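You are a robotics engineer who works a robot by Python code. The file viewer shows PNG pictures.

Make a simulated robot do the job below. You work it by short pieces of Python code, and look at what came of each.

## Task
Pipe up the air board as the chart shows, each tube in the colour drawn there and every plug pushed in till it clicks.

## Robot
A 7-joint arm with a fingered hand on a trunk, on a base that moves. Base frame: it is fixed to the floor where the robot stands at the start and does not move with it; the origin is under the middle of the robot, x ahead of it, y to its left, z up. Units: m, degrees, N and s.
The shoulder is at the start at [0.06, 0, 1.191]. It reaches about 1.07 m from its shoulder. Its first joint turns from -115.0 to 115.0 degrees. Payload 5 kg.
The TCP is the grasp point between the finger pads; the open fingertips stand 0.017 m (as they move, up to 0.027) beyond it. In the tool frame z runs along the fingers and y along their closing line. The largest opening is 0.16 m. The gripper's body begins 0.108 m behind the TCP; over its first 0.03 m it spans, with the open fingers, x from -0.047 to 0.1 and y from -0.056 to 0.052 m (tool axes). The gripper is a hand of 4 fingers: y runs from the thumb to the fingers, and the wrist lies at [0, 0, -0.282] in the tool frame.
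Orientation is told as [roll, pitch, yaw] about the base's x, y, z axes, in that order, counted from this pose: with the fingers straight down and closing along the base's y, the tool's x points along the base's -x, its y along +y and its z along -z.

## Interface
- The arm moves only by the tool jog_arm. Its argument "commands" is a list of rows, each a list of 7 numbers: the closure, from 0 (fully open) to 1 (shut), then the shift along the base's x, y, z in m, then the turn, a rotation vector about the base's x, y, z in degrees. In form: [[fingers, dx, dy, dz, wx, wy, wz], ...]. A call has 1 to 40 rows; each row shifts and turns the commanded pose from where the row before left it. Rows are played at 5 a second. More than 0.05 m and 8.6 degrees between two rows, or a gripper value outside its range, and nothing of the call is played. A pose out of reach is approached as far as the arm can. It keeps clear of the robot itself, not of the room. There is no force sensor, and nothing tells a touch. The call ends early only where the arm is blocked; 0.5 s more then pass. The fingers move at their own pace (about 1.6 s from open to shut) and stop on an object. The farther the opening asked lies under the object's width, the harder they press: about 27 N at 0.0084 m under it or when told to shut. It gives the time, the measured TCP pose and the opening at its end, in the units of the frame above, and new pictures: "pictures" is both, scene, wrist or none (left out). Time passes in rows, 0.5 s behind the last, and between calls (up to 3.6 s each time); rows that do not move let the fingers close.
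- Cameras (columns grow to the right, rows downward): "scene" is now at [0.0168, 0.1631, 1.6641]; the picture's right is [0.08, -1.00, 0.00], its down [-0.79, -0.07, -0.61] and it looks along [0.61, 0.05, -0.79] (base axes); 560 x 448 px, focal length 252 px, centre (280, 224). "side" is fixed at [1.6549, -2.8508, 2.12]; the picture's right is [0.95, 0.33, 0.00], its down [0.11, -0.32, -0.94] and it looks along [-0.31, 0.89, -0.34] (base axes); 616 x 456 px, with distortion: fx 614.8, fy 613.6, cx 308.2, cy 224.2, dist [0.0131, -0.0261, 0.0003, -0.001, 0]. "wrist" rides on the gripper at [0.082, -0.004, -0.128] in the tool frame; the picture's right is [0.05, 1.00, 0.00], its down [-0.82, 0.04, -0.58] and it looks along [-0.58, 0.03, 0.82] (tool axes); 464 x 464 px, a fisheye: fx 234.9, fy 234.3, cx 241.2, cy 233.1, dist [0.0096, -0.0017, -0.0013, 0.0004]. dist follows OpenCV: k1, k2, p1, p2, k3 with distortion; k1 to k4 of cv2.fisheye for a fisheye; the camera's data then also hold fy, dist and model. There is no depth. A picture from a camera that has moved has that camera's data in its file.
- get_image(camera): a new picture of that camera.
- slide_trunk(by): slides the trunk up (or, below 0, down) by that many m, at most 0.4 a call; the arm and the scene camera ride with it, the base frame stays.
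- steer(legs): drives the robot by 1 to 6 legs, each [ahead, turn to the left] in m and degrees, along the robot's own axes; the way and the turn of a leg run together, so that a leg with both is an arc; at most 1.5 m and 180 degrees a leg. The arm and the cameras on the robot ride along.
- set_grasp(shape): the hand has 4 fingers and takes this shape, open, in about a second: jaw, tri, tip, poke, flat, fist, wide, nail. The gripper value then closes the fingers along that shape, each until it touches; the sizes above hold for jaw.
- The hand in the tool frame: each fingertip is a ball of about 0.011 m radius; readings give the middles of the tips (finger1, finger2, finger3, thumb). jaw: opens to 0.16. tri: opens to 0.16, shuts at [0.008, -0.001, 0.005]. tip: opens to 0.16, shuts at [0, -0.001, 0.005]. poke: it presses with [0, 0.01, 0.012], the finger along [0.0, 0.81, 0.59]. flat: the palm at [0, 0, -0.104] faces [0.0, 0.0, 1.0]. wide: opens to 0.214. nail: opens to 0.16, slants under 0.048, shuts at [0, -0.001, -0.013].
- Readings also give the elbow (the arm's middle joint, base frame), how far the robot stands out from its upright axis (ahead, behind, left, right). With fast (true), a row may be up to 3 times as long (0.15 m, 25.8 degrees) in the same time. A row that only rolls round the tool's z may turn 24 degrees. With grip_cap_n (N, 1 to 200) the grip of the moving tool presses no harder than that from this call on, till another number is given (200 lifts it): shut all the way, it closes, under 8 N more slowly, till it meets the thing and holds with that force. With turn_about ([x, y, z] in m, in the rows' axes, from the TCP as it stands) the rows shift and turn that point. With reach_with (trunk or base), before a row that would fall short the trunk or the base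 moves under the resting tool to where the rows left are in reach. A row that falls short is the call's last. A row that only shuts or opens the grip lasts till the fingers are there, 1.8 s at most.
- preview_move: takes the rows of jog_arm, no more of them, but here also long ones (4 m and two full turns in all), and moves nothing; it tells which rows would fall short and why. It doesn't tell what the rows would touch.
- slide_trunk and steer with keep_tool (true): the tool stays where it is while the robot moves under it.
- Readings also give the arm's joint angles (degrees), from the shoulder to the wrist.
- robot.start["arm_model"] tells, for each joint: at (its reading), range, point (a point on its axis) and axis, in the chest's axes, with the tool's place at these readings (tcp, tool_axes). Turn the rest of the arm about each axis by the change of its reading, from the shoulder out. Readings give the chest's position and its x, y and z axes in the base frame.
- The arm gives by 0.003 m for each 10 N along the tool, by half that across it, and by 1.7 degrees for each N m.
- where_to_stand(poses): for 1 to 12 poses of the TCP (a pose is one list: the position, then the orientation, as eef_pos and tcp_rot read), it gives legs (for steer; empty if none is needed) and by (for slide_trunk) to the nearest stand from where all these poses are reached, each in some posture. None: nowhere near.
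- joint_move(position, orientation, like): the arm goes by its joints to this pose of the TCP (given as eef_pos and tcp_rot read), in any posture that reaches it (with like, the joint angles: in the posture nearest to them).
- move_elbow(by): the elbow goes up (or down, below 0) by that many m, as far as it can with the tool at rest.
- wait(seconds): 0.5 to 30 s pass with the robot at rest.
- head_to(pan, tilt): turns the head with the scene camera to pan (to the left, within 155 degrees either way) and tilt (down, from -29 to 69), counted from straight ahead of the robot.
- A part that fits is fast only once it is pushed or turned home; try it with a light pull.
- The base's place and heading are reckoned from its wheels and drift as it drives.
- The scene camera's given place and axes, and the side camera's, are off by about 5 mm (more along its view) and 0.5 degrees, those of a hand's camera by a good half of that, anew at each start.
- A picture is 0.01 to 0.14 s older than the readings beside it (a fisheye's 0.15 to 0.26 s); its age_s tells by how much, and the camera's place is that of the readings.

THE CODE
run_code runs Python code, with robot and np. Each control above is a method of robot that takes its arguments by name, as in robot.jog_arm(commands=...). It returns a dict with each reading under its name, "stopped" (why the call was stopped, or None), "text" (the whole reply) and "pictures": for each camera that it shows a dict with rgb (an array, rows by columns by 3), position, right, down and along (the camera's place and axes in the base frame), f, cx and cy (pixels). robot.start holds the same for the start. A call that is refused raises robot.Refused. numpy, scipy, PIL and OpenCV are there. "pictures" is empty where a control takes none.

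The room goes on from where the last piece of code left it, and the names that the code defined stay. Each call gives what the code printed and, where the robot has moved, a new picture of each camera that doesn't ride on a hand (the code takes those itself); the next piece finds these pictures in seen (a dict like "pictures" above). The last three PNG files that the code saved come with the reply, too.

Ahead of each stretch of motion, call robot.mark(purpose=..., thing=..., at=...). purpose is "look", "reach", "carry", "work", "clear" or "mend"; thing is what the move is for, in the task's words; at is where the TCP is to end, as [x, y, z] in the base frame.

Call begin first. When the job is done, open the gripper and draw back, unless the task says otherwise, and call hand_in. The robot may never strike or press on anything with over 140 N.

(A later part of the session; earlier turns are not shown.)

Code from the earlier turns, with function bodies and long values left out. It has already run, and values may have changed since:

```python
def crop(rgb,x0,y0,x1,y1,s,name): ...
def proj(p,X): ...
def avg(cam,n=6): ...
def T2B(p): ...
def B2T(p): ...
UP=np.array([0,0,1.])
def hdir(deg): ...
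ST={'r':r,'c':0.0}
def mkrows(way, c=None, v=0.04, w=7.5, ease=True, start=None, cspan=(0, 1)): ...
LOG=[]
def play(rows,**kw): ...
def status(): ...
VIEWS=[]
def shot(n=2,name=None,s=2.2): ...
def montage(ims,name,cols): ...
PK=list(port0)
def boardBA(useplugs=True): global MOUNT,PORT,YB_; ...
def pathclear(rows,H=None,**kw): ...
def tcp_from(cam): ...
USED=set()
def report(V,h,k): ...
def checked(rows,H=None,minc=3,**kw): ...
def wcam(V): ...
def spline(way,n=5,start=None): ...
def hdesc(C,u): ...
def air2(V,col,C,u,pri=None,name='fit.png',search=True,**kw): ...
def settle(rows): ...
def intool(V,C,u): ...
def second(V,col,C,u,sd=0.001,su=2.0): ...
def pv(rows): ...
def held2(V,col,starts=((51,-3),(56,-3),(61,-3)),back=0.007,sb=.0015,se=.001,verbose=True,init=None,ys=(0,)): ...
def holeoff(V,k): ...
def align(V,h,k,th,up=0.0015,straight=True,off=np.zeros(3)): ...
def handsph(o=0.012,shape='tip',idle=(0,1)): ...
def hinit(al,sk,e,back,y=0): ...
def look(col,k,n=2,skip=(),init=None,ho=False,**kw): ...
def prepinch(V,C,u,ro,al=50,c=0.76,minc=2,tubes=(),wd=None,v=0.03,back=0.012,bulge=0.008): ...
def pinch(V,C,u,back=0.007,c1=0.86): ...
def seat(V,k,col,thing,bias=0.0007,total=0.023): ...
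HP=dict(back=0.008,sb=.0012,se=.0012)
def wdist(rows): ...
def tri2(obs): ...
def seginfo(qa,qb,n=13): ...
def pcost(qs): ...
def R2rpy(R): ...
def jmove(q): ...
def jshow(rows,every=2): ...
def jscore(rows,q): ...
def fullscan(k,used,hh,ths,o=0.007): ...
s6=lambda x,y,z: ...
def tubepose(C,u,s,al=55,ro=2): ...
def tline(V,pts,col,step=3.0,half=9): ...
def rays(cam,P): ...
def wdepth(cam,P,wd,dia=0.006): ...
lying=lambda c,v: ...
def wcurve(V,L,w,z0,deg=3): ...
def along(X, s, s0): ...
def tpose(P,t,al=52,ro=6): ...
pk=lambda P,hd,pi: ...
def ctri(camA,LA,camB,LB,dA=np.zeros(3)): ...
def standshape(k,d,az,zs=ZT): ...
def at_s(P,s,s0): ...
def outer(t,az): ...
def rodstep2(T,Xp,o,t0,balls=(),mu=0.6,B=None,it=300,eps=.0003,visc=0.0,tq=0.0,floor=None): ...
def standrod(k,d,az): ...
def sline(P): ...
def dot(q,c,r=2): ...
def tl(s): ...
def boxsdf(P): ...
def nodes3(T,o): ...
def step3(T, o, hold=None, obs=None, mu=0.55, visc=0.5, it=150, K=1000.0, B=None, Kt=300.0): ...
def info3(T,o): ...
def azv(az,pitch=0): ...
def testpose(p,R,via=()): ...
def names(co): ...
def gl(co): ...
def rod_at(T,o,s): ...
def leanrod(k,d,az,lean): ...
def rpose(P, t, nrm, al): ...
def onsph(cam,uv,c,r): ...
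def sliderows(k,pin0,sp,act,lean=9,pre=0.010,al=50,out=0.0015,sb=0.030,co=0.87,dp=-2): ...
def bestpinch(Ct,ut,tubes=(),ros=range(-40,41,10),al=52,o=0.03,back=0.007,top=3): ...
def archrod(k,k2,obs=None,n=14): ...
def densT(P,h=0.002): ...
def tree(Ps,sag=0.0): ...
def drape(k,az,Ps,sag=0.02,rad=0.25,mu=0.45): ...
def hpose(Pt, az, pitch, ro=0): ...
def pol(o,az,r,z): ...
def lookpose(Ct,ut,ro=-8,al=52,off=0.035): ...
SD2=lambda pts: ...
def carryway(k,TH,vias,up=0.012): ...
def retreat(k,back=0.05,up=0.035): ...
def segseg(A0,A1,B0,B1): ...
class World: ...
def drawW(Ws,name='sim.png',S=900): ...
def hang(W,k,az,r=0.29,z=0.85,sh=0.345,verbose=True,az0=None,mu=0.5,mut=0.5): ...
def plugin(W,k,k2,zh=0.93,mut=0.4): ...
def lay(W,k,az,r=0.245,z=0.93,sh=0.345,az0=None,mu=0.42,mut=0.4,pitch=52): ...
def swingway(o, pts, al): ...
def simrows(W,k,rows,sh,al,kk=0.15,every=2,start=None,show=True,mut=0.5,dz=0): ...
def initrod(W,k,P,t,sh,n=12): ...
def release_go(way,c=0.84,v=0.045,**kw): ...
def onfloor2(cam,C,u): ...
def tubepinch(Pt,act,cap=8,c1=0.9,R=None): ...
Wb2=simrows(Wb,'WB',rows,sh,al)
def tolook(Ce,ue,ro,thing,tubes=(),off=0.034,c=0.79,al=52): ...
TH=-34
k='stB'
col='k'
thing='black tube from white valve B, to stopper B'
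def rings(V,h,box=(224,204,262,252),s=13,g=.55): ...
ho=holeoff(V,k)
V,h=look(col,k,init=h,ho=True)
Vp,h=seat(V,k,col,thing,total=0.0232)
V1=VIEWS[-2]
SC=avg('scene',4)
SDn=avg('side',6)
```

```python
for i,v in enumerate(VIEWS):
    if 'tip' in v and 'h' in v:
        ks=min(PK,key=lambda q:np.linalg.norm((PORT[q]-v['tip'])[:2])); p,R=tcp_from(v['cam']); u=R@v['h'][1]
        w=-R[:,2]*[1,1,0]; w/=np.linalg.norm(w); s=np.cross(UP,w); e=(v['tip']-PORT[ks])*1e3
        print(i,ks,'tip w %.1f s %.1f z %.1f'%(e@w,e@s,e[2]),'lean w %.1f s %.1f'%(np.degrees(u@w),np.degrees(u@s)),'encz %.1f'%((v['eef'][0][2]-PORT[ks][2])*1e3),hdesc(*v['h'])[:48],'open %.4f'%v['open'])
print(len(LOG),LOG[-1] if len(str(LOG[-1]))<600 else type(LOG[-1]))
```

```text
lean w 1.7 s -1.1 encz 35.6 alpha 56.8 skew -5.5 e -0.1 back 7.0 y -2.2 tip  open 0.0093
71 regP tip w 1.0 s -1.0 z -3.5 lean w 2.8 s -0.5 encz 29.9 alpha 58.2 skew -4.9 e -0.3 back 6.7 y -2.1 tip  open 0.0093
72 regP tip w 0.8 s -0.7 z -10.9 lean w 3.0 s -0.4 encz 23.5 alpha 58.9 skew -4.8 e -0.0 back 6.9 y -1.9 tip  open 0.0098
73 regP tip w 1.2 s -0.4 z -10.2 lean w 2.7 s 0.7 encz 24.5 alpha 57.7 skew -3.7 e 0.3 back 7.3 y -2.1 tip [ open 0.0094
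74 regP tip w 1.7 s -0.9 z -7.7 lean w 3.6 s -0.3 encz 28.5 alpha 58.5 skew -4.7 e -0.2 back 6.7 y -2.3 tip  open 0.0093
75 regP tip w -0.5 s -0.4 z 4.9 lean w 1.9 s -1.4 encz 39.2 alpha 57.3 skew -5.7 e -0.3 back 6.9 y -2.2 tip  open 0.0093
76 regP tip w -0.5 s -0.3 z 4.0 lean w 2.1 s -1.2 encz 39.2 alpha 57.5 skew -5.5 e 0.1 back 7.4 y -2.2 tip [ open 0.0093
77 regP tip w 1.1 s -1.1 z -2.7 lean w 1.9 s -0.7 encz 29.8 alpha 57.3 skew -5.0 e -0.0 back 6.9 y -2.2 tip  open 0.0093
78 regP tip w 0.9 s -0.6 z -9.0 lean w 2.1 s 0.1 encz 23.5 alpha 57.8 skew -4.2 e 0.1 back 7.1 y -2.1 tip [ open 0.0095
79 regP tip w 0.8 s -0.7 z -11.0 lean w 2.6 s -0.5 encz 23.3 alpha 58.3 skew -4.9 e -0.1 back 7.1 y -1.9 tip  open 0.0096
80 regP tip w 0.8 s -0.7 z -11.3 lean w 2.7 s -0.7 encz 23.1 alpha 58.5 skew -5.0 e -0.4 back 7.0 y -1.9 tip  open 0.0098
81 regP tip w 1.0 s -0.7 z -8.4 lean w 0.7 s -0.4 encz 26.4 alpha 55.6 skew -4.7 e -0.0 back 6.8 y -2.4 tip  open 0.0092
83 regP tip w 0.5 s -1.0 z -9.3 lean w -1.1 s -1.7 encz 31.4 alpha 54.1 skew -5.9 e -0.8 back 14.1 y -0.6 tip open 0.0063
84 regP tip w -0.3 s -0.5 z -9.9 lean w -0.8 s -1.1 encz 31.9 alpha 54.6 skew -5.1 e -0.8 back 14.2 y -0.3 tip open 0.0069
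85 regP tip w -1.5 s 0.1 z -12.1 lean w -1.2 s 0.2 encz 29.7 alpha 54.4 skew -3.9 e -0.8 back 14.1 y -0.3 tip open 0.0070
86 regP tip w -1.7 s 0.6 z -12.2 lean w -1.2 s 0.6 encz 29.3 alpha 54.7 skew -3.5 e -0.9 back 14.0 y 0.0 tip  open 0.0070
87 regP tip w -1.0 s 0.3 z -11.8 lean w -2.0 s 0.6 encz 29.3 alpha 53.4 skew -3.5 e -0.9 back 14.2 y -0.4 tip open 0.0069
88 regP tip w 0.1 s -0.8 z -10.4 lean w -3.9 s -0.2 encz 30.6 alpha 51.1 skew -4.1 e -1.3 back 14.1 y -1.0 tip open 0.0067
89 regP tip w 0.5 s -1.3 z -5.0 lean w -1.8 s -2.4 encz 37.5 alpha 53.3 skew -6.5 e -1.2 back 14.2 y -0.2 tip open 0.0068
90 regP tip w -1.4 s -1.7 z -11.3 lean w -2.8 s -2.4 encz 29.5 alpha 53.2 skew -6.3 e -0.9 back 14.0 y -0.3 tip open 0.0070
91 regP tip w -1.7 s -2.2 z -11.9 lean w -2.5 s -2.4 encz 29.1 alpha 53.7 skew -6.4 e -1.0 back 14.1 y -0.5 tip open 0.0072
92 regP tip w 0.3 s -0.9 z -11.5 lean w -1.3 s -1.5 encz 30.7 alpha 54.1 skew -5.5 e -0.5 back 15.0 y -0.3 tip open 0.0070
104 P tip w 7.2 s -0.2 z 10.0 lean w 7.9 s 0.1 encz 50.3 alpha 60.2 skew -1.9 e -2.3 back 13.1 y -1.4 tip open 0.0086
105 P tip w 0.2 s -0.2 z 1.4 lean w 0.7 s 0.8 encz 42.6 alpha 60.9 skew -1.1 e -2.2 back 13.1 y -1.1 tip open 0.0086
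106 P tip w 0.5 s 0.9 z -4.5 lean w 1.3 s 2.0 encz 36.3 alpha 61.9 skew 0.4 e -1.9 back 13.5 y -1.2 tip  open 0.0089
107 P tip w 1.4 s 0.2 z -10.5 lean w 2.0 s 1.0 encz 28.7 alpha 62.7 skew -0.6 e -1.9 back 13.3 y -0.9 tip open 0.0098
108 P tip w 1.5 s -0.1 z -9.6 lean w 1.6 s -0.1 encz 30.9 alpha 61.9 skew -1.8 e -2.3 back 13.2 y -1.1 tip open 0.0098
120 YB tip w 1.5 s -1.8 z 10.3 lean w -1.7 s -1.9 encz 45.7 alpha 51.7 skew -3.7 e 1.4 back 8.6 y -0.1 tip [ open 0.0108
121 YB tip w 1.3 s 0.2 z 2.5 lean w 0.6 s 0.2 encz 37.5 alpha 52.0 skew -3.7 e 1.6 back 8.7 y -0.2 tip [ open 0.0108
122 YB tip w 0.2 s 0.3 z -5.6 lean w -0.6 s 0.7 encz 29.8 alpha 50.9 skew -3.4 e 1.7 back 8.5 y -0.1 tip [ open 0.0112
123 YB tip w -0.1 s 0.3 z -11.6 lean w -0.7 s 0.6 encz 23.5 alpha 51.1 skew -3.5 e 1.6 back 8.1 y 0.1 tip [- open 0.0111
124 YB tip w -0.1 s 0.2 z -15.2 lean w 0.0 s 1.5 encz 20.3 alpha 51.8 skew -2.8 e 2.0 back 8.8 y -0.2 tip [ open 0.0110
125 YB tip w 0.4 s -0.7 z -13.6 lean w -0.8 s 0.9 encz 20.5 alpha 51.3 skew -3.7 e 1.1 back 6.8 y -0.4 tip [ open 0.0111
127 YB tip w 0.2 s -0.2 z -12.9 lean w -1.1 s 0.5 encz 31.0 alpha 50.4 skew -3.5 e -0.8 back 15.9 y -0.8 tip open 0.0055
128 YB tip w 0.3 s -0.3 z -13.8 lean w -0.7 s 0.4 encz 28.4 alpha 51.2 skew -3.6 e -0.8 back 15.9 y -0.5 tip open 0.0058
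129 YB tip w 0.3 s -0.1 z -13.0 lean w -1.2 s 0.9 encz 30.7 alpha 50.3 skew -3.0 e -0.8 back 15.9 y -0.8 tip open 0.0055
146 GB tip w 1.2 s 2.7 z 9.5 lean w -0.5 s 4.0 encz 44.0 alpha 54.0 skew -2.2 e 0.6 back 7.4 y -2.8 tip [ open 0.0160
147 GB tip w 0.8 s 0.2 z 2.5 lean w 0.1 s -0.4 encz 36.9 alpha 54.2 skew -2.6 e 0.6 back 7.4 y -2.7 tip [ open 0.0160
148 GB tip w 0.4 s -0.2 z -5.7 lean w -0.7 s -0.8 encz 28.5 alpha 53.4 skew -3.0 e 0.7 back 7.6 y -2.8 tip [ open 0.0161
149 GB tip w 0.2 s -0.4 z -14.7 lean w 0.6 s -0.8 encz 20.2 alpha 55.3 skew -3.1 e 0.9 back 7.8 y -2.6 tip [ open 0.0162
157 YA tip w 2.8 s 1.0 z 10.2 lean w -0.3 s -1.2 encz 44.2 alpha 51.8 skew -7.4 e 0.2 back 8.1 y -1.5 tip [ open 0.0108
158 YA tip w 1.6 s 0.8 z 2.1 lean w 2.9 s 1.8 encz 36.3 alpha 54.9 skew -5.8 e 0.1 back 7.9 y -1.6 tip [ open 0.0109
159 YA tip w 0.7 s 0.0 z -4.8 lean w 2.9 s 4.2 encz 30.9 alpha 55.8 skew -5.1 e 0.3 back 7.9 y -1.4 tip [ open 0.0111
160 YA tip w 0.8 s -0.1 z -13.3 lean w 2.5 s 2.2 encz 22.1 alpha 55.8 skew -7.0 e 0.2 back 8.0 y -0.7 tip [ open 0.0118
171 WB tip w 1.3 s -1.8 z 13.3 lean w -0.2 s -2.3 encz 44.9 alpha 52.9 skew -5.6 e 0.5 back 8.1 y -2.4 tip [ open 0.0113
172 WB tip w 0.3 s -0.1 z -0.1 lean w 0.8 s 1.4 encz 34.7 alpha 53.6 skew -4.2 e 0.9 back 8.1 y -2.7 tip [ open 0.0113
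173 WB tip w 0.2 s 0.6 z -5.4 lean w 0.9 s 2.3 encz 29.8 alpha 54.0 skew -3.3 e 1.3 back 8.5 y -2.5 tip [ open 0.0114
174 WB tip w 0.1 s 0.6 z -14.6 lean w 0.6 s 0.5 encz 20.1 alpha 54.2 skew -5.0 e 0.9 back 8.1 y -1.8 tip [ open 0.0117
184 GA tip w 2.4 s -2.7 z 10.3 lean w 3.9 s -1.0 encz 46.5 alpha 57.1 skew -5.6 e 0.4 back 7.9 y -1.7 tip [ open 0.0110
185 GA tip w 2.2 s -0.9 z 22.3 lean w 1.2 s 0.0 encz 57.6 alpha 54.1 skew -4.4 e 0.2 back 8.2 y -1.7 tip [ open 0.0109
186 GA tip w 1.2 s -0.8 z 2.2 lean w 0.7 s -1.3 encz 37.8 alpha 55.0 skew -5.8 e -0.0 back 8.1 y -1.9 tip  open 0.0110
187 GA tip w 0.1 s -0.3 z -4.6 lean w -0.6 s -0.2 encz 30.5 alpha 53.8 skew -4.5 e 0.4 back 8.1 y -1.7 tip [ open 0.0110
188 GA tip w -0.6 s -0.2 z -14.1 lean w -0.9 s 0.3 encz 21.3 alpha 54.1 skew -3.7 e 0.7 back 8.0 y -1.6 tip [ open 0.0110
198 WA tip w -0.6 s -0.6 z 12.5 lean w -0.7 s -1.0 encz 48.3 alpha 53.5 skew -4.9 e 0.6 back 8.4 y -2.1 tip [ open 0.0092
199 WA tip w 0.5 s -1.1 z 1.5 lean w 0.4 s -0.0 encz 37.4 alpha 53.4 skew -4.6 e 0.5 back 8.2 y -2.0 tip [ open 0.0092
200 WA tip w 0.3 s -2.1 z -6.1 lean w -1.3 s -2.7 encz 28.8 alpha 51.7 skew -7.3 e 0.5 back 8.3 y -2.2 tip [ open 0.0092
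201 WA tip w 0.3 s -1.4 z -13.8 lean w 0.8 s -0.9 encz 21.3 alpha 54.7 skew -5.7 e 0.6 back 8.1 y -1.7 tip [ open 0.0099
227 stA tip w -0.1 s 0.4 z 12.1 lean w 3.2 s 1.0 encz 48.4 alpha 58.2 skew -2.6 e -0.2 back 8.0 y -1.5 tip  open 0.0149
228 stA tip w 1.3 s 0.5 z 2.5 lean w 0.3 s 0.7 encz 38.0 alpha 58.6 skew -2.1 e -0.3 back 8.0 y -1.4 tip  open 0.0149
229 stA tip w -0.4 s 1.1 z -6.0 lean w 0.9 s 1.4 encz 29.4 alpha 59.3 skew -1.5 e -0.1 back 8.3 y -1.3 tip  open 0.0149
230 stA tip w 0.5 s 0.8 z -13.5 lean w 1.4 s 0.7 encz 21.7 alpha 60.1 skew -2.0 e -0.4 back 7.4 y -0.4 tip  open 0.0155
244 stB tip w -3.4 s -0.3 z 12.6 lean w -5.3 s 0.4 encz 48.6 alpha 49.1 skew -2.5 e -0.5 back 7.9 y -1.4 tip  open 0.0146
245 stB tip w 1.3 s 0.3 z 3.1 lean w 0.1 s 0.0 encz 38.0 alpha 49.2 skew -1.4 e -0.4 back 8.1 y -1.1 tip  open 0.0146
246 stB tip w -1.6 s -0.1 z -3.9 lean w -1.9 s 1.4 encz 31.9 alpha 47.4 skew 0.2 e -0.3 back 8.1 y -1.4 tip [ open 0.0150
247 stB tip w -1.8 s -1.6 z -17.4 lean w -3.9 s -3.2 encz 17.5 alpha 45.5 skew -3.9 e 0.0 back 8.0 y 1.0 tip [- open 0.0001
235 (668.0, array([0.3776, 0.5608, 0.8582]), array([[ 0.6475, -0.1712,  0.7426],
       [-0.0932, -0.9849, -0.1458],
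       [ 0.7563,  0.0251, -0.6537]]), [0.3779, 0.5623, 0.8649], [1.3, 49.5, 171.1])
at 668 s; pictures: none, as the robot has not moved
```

```python
p,R=ST['cmd']
way=[(p+UP*0.022,R),hpose((0.545,0.368,0.918),147,136),hpose((0.465,0.342,0.945),152,116)]
rows=settle(mkrows(spline(way),v=0.028,w=6))
print(jscore(rows,ST['r']['joint angles']),wdist(rows)); print(pathclear(rows[1:],H=handsph(0.0),plugs=USED),pv(rows))
for r_ in rows: print(np.round(r_,4))
```

```text
q6 85 err 0.000 q1max -22 q5max 114 elz 1.36-1.47 (0.482, 7, 0.633)
((15.5, 'stBh', 'thn'), 0) every row is in reach
[ 1.      0.0006  0.0002  0.0123 -0.0344 -0.0287  0.0096]
[ 1.     -0.0051 -0.0017  0.0239  0.4256  0.3964 -0.1062]
[ 1.     -0.013  -0.0051  0.0203  1.1136  1.5338 -0.1268]
[ 1.     -0.0162 -0.0091  0.0162  1.1074  3.1915  0.4038]
[ 1.     -0.0166 -0.013   0.0105  0.7669  4.8849  1.1673]
[ 1.     -0.0143 -0.0137  0.005   0.492   5.0775  1.4135]
[ 1.     -0.0137 -0.0147  0.0024  0.4695  5.0755  1.4291]
[ 1.     -0.0072 -0.008   0.0008  0.2938  2.5439  0.6693]
[1. 0. 0. 0. 0. 0. 0.]
at 668 s; pictures: scene, side
```

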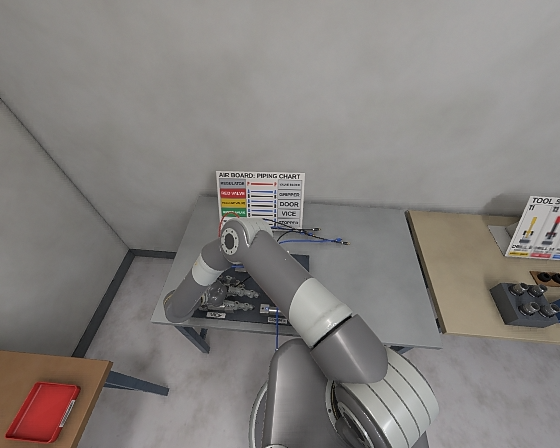

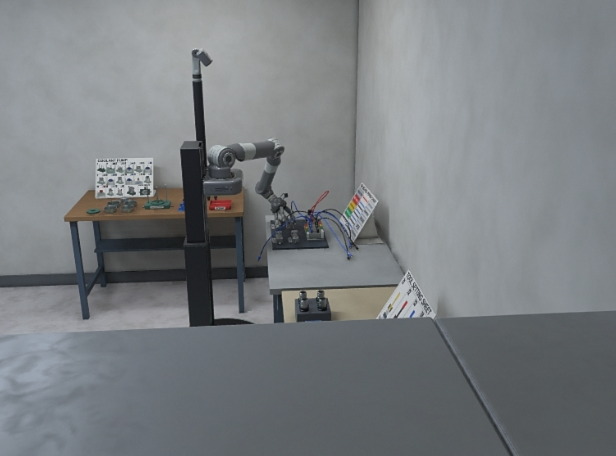

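```python
robot.mark(purpose='mend',thing='black tube from white valve B, slipped from the pinch',at=[float(x) for x in way[-1][0]]); play(rows); status(); robot.get_image(camera='wrist'); V=shot(3,'w.png')
SDn=avg('side',4); crop(SDn['rgb'],230,170,370,270,7,'sd.png')
```

```text
t 670.2 tcp [0.294  0.4959 0.9509] T [0.4644 0.3416 0.9509] rot [0.0, 26.1, 174.9] open 0.0001 | meas-cmd mm [1.9 0.2 1.4] deg [-0.01 -0.1  -0.1 ] q [-22.1, 71.4, 50.4, 115.6, 107.0, -85.2, 98.0]
at 673 s; pictures: scene, side, w.png, sd.png
```

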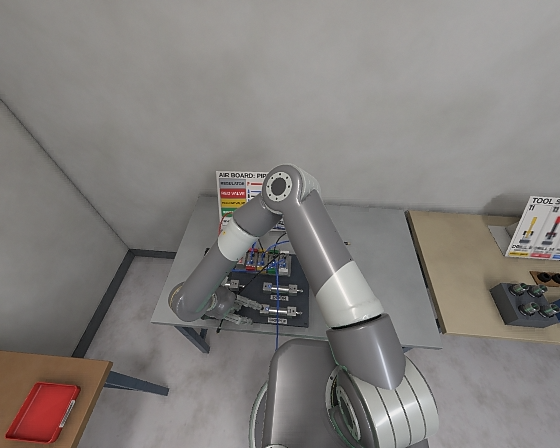

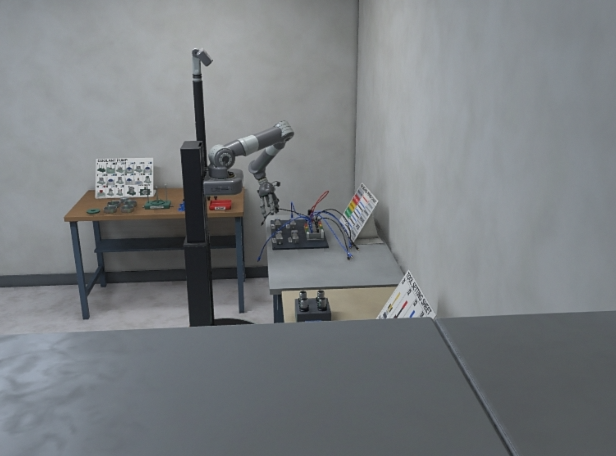

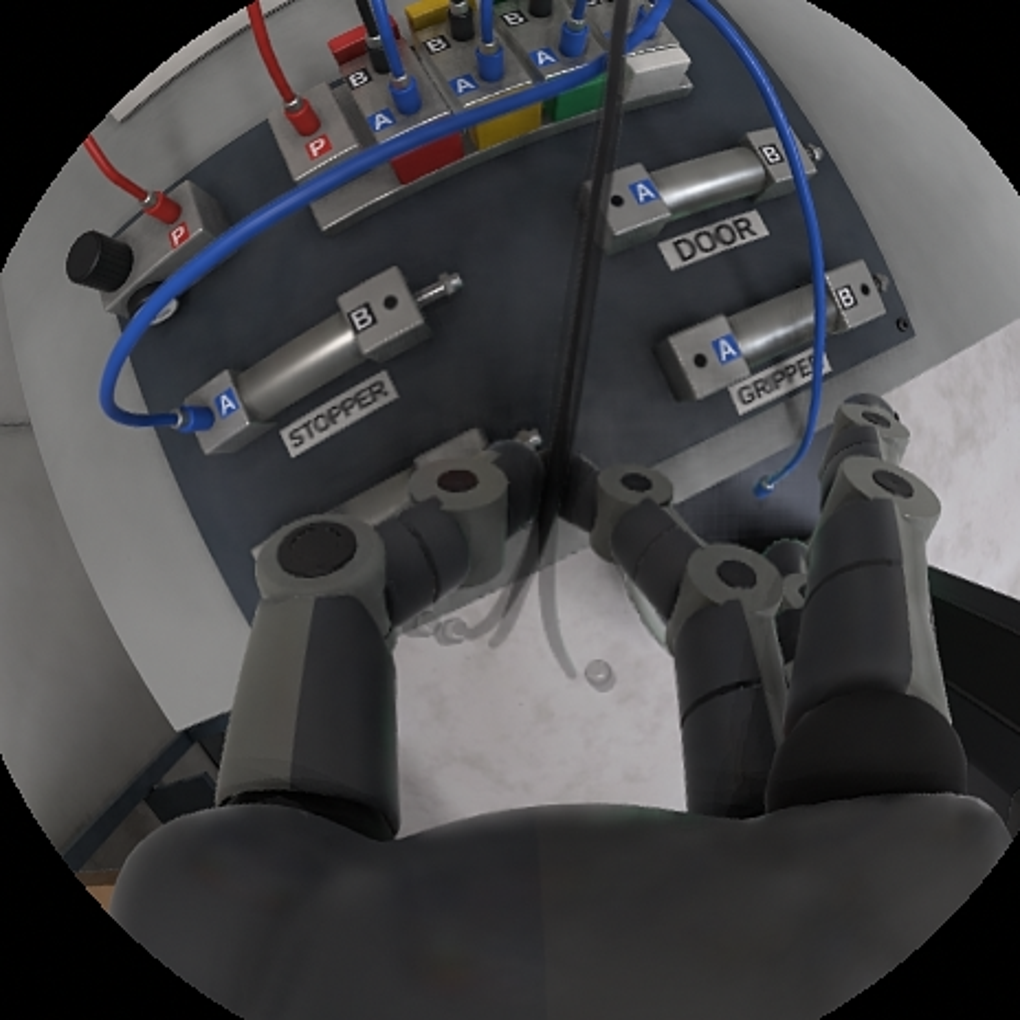

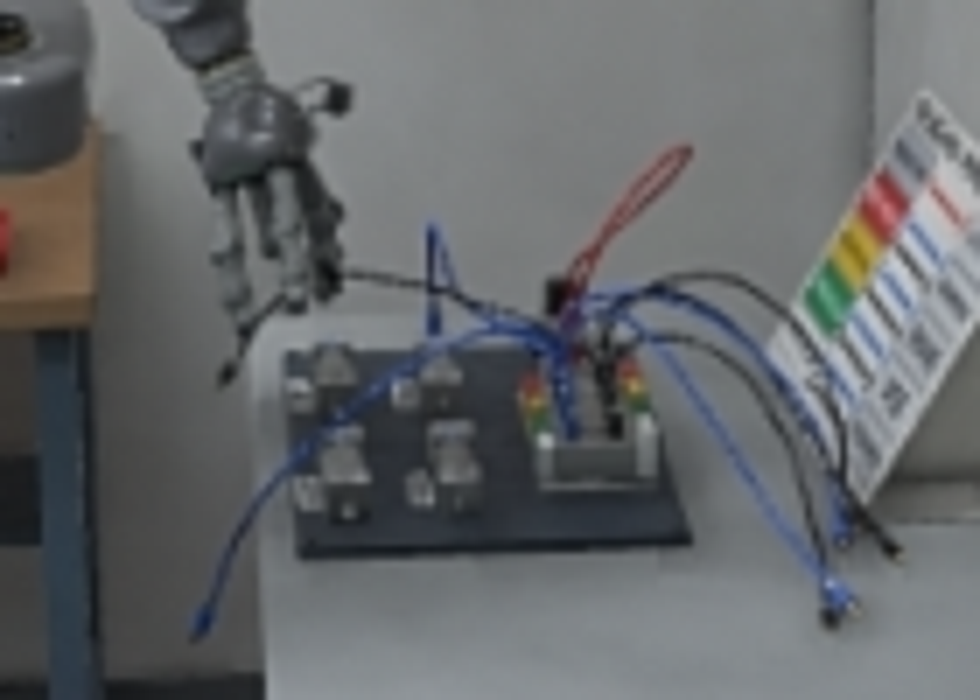

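```python
way=[hpose((0.425,0.305,0.905),157,108),hpose((0.398,0.284,0.85),160,104),hpose((0.392,0.281,0.826),160,104)]
rows=settle(mkrows(spline(way),v=0.026,w=6))
print(jscore(rows,ST['r']['joint angles']),wdist(rows)); 
GAT=Wb2.tubes(skip=('WB',))
if checked(rows,H=handsph(0.002),plugs=USED,tubes=GAT):
    robot.mark(purpose='mend',thing='black tube from white valve B, slipped from the pinch',at=[float(x) for x in way[-1][0]]); play(rows); status(); robot.get_image(camera='wrist'); V=shot(3,'w.png')
    SDn=avg('side',4); crop(SDn['rgb'],230,170,370,270,7,'sd.png')
```

```text
q6 75 err 0.000 q1max -13 q5max 105 elz 1.37-1.47 (0.43, 4, 0.474)
rows 9 clear ((11.9, 'table', 'thn'), 7) every row is in reach
t 674.6 tcp [0.2509 0.41   0.8314] T [0.3912 0.2794 0.8314] rot [0.0, 14.1, -176.9] open 0.0001 | meas-cmd mm [ 1.  -0.8  0.5] deg [ 0.01 -0.1   0.1 ] q [-13.8, 86.2, 44.1, 122.9, 81.3, -75.6, 98.0]
at 675 s; pictures: scene, side, w.png, sd.png
```

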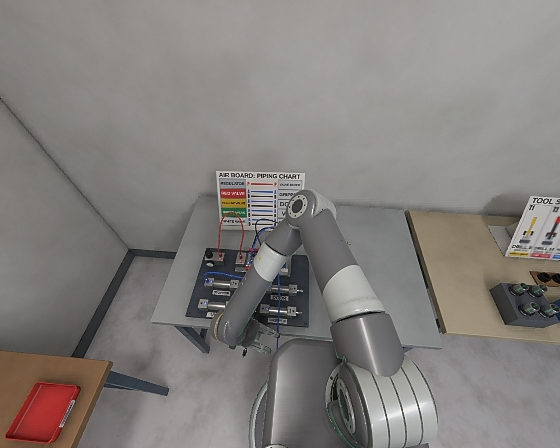

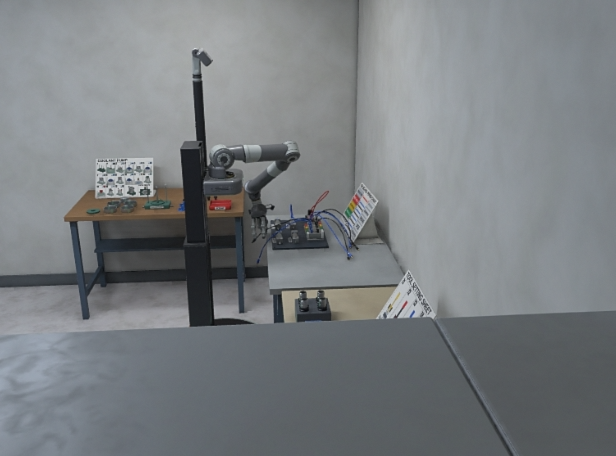

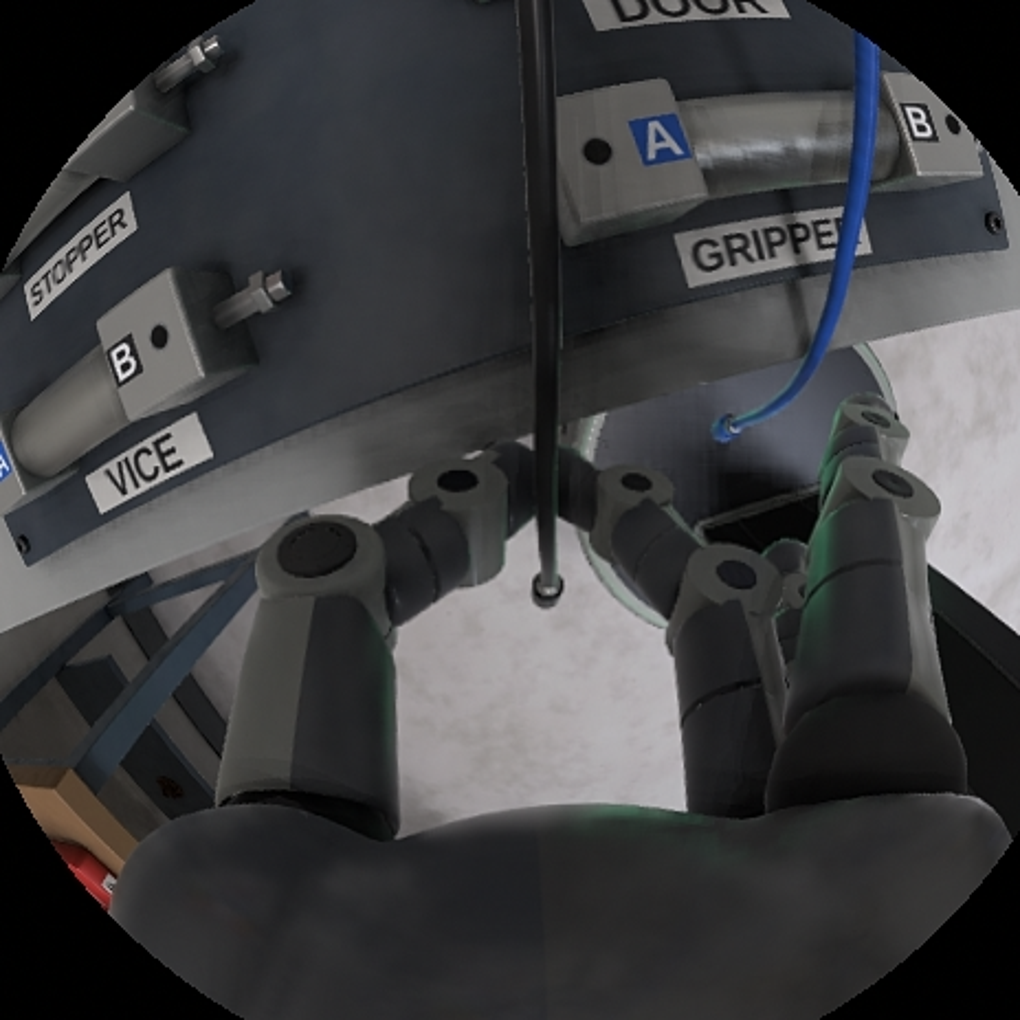

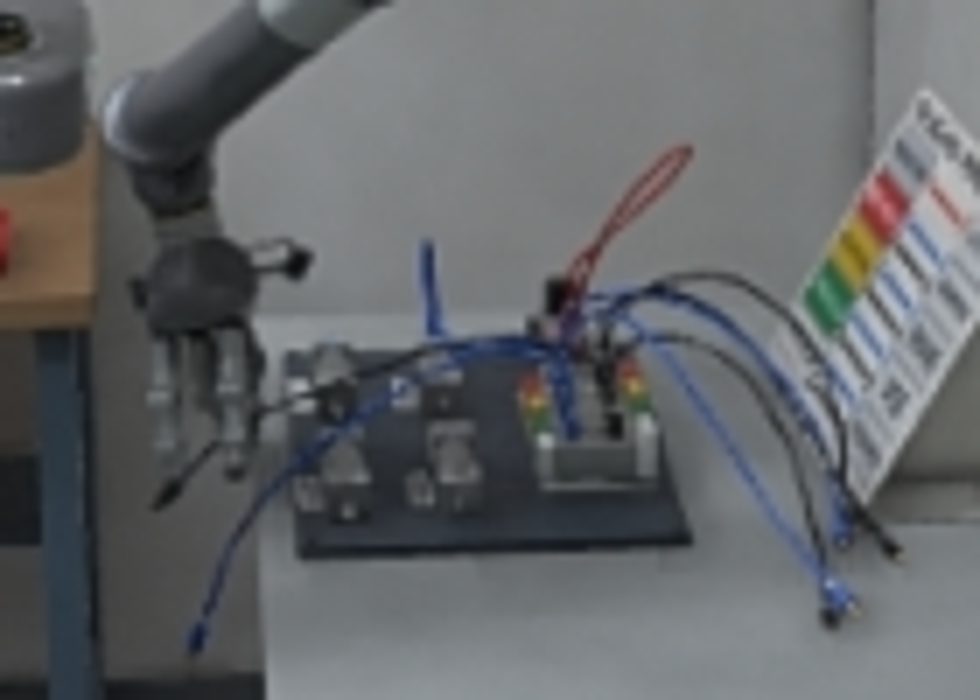

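```python
Ce=np.array([0.360,0.287,0.754]); ue=azv(160,52); print(bestpinch(Ce,ue,tubes=GAT,al=54))
```

```text
[((7.6, 'GA', 'f10'), 0, 0.483), ((7.0, 'table', 'thk2'), 10, 0.514), ((-2.8, 'GA', 'f1k1'), -20, 0.437)]
at 675 s; pictures: none, as the robot has not moved
```

```python
V=tolook(Ce,ue,2,'black plug of the tube from white valve B',tubes=GAT,al=54)
SDn=avg('side',6); crop(SDn['rgb'],230,170,370,290,7,'sd.png')
```

```text
rows 6 clear ((10.7, 'table', 'thn'), 1) every row is in reach
t 676.5 tcp [0.2146 0.4052 0.7974] T [0.3559 0.2891 0.7974] rot [1.3, 16.0, -178.1] open 0.0327 | meas-cmd mm [1.8 0.6 0.4] deg [-0.02  0.01  0.12] q [-21.0, 91.7, 43.1, 118.5, 82.7, -79.4, 105.0]
at 676 s; pictures: scene, side, w.png, sd.png
```

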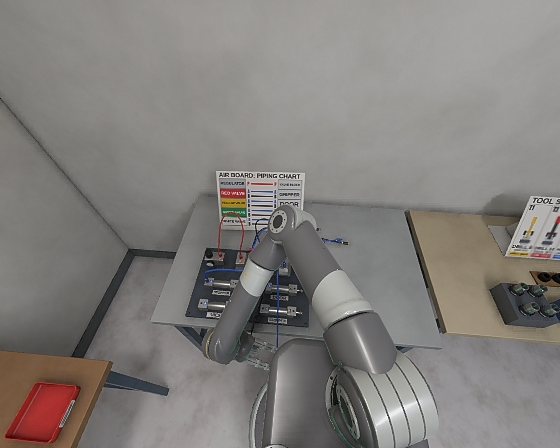

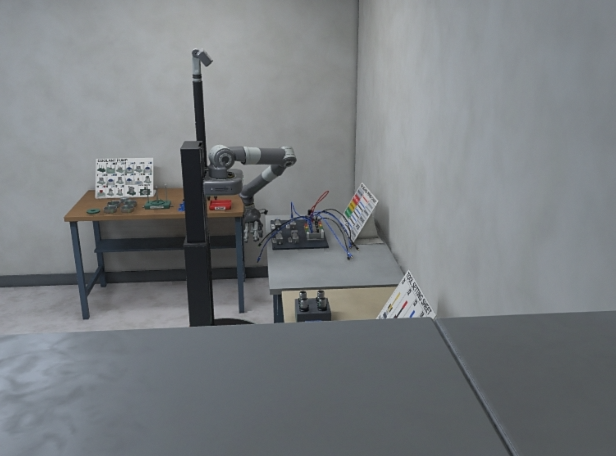

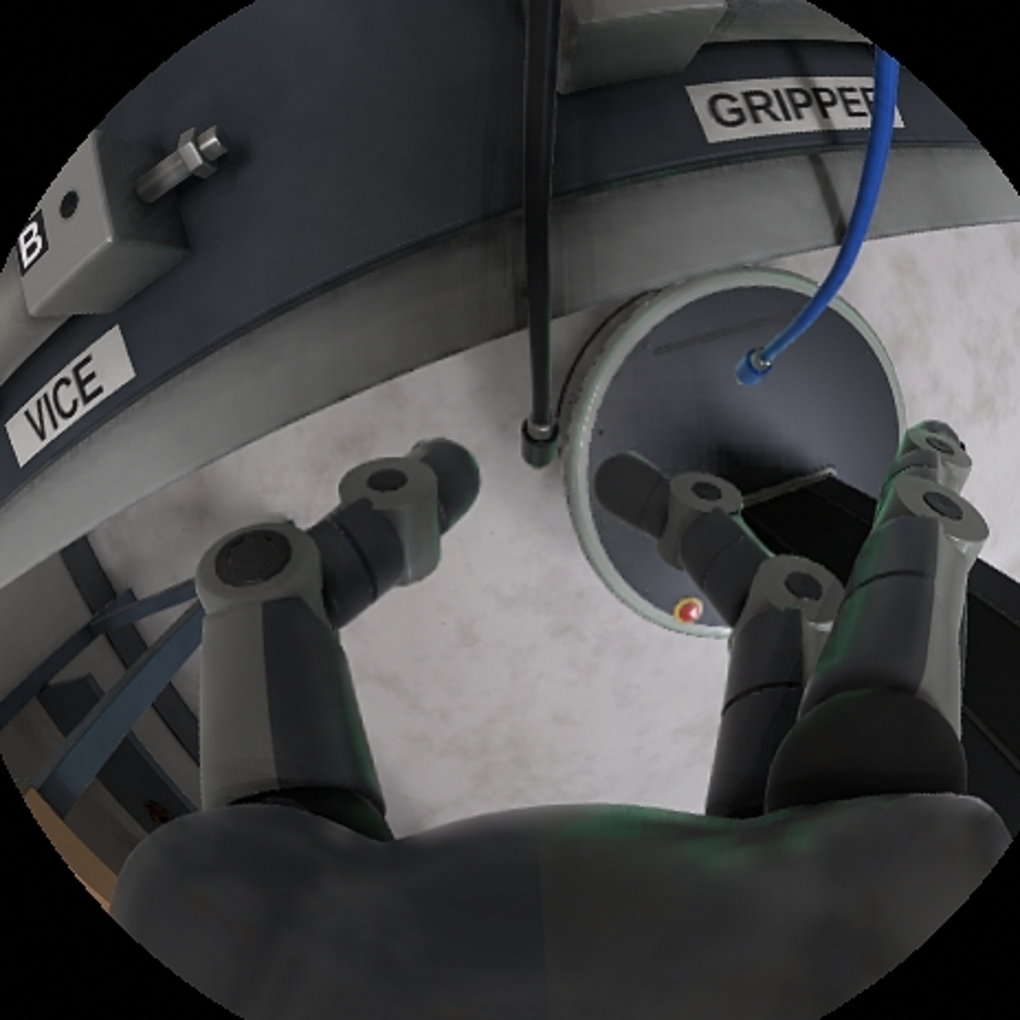

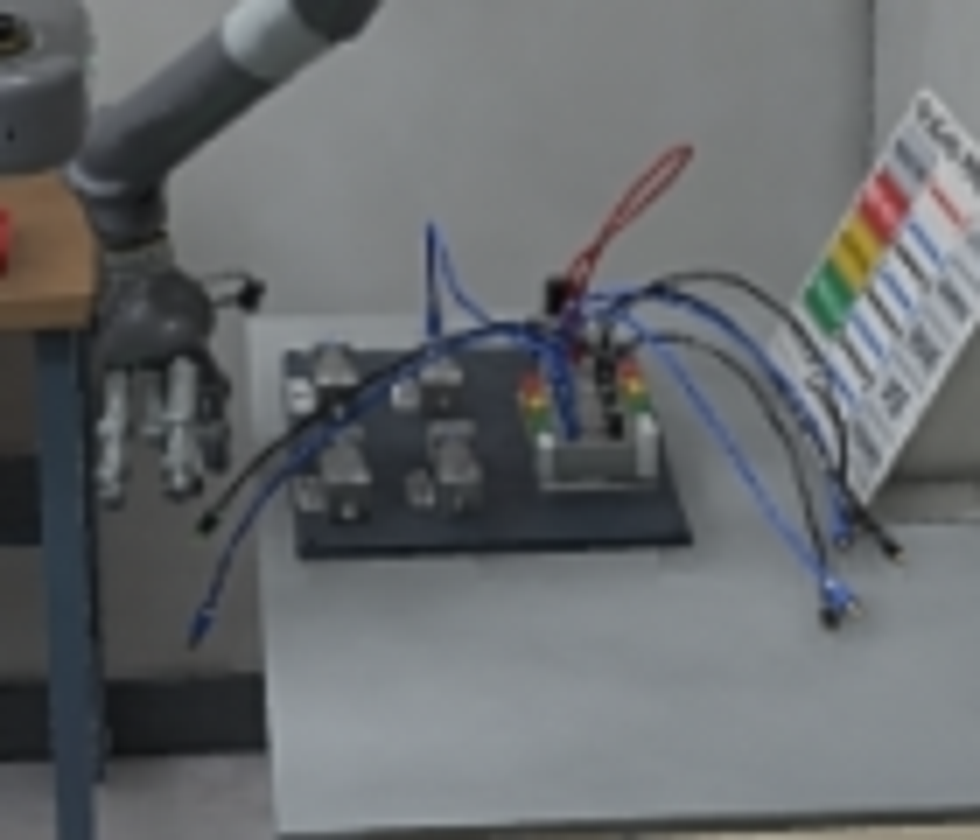

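```python
V=shot(3); cam=wcam(V)
sp=np.array([208,521])/7+[230,170]-0.5+0.5/7
print(SD2([(208,521)]))
X,res=tri2([(cam,np.array([540,443])/2.2-0.27),(SDn if 'fy' in SDn else SDn,sp)]); print(np.round(B2T(X),4),res)
```

```text
[(260.0357142857143, 241.0)]
[0.3546 0.2873 0.7238] [[0.3, 1.2], [0.2, 0.0]]
at 676 s; pictures: none, as the robot has not moved
```

```python
X,res=tri2([(cam,np.array([540,443])/2.2-0.27),(SDn,np.array(SD2([(208,521)])[0]))]); print(np.round(B2T(X),4),res)
d0=np.linalg.norm(X-cam['position']); ue_=T2B(azv(160,53))
C,u=air2(V,'k',X,ue_); print(np.round(B2T(C),4))
C,u=air2(V,'k',C,u,search=False,pri=lambda c,v:np.r_[(np.linalg.norm(c-cam['position'])-d0)/0.003*2]); intool(V,C,u)
Xs=[tri2([(cam,proj(cam,C)),(SDn,np.array(SD2([q])[0]))])[0] for q in [(208,521)]]; print(np.round(B2T(Xs[0]),4),np.round(B2T(C),4))
```

```text
[0.3592 0.2871 0.7438] [[0.2, 0.8], [0.1, 0.0]]
air: T [0.3611 0.2871 0.7451] head 184.1 pitch 52.6 score 57 rms 0.46 n 88 [0.7 0.2 2.8 0.5 0.7]
air2: T [0.3621 0.2869 0.7499] head 185.1 pitch 53.6 cost 519 n 597 dist 0.1973
[0.3621 0.2869 0.7499]
air2: T [0.3613 0.287  0.746 ] head 184.6 pitch 53.2 cost 540 n 593 dist 0.2013
in tool: alpha 52.8 skew 0.8 | e 31.3 back 35.4 y 1.9
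[0.3597 0.2871 0.7437] [0.3613 0.287  0.746 ]
at 676 s; pictures: fit.png
```

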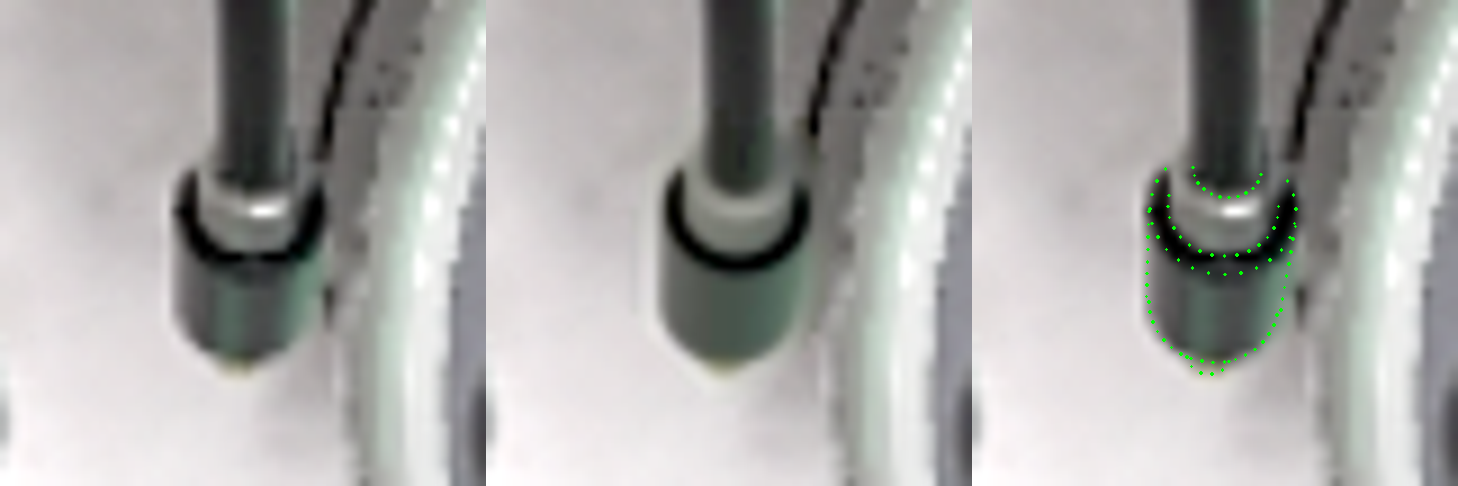

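```python
C=(C+Xs[0])/2; print(bestpinch(B2T(C),B2T(u),tubes=GAT,al=54,ros=range(-10,21,5),o=0.02))
V=prepinch(V,C,u,4,al=54,c=0.81,bulge=0,v=0.02,back=0.010,tubes=GAT)
if V is not None: C,u=second(V,'k',C,u)
```

```text
[((9.8, 'GA', 'f10'), 5, 0.503), ((8.2, 'table', 'thk2'), 10, 0.519), ((2.9, 'table', 'thk2'), 15, 0.535)]
at pinch [(7.7, 'GA', 'f10'), (11.5, 'table', 'thk2'), (37.4, 'plate', 'thk2')]
rows 5 clear ((9.8, 'GA', 'f10'), 3) every row is in reach
t 677.7 tcp [0.2233 0.402  0.7589] T [0.3626 0.2828 0.7589] rot [2.4, 17.4, -178.2] open 0.0296 | meas-cmd mm [1.4 0.3 2. ] deg [ 0.12 -0.13 -0.08] q [-22.2, 96.0, 40.5, 113.1, 80.9, -78.8, 104.0]
in tool: alpha 54.1 skew 0.2 | e 1.2 back 11.3 y -1.8
air: T [0.3601 0.2861 0.745 ] head 184.1 pitch 52.1 score 57 rms 0.54 n 89 [0.1 0.1 0.3 0.4 0.4]
air2: T [0.3622 0.2856 0.7516] head 184.6 pitch 54.9 cost 723 n 729 dist 0.1602
in tool: alpha 52.4 skew 0.1 | e -1.2 back 4.6 y -0.8
air2: T [0.3603 0.2861 0.7454] head 183.9 pitch 54.1 cost 818 n 703 dist 0.1668
in tool: alpha 53.2 skew -0.3 | e 0.9 back 10.8 y -0.7
at 678 s; pictures: scene, side, w.png, fit.png
```

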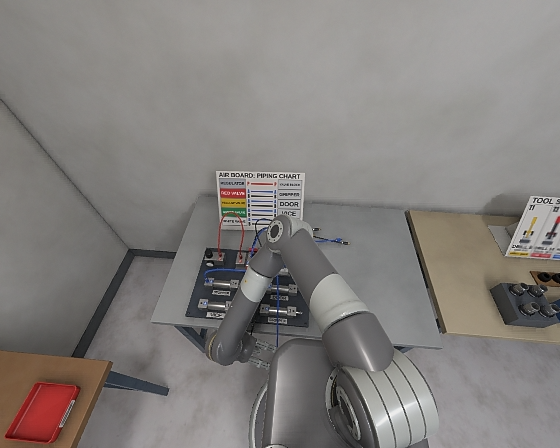

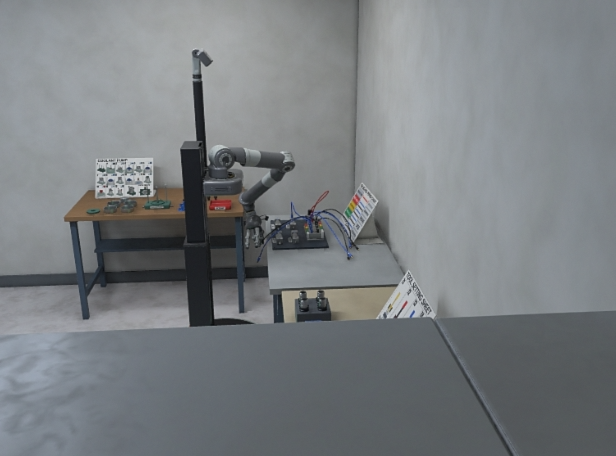

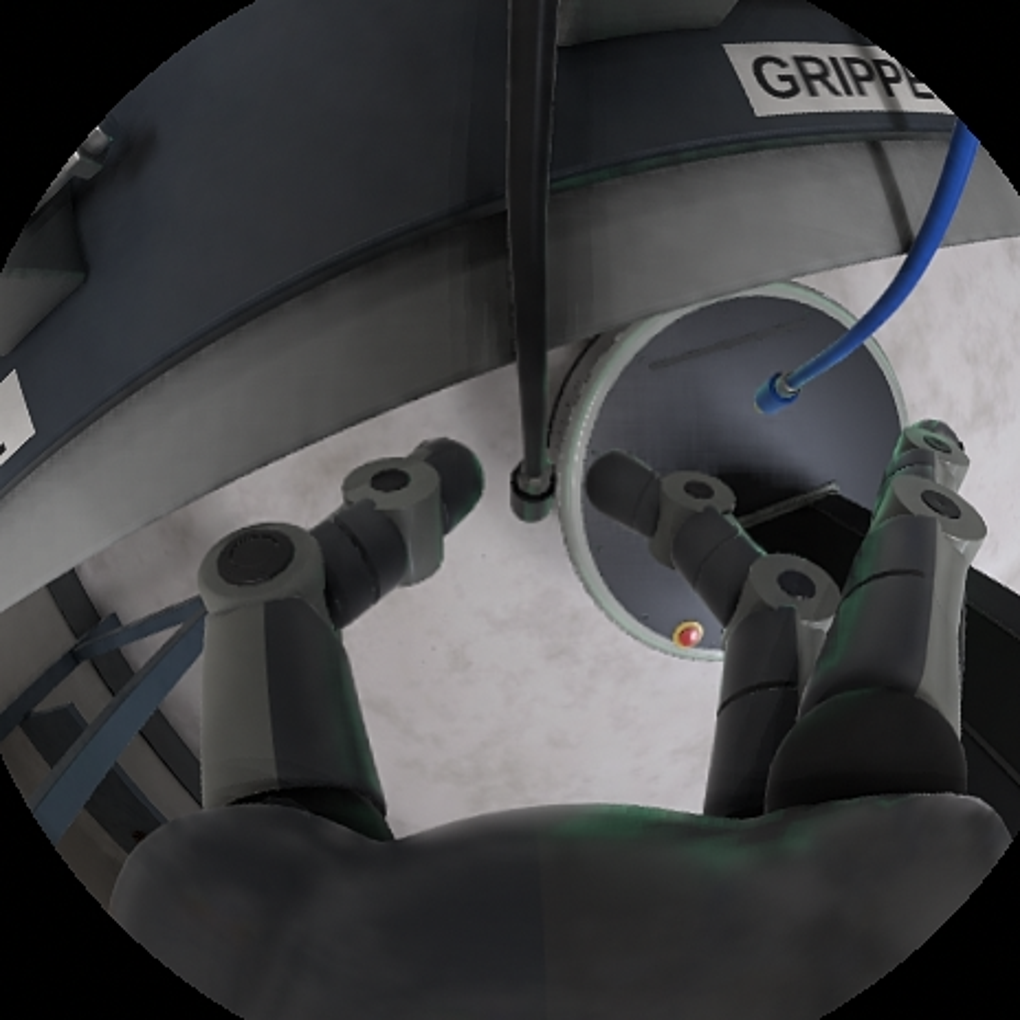

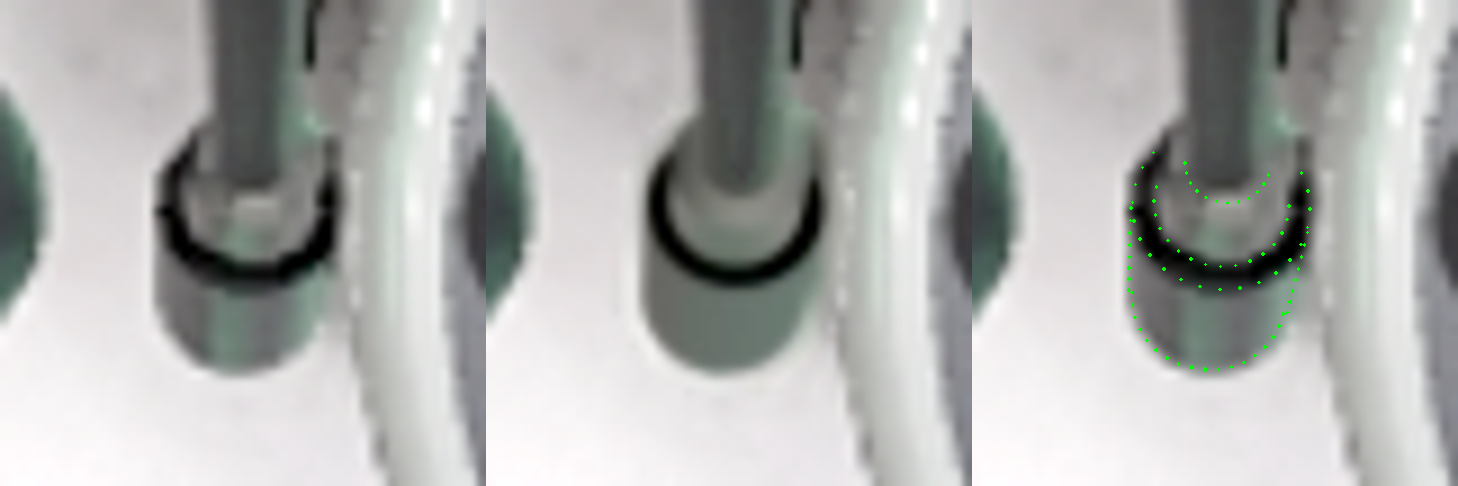

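```python
cam=wcam(V); d=C-cam['position']; C=cam['position']+d/np.linalg.norm(d)*0.1660; intool(V,C,u)
Vpre=V; Cpre,upre=C.copy(),u.copy()
pinch(V,C,u); V=shot(4); h=held2(V,'k',starts=((52,-2),(55,-2)),ys=(-0.001,-0.002),**HP)
montage([rings(V,(h[0]+[0,dy,0],h[1])) for dy in (0,-0.0005)],'r.png',2)
```

```text
in tool: alpha 53.2 skew -0.3 | e 0.7 back 10.1 y -0.7
t 679.5 tcp [0.222  0.4033 0.7561] T [0.3619 0.2845 0.7561] rot [2.4, 17.3, -178.2] open 0.015 | meas-cmd mm [1.4 1.  2.1] deg [ 0.12 -0.03 -0.08] q [-22.4, 96.4, 40.4, 112.6, 80.6, -78.6, 103.9]
pad distance 29.9
   alpha 54.7 skew -1.5 e -0.9 back 7.9 y -2.4 tip [-26.8  -3.7  21.8] cost 335 482
   alpha 54.7 skew -1.5 e -0.9 back 7.9 y -2.4 tip [-26.8  -3.7  21.8] cost 335 482
   alpha 54.9 skew -1.6 e -1.0 back 7.5 y -2.3 tip [-26.6  -3.7  21.4] cost 355 482
   alpha 54.7 skew -1.5 e -1.0 back 7.7 y -2.4 tip [-26.7  -3.7  21.7] cost 336 482
at 679 s; pictures: scene, side, r.png
```

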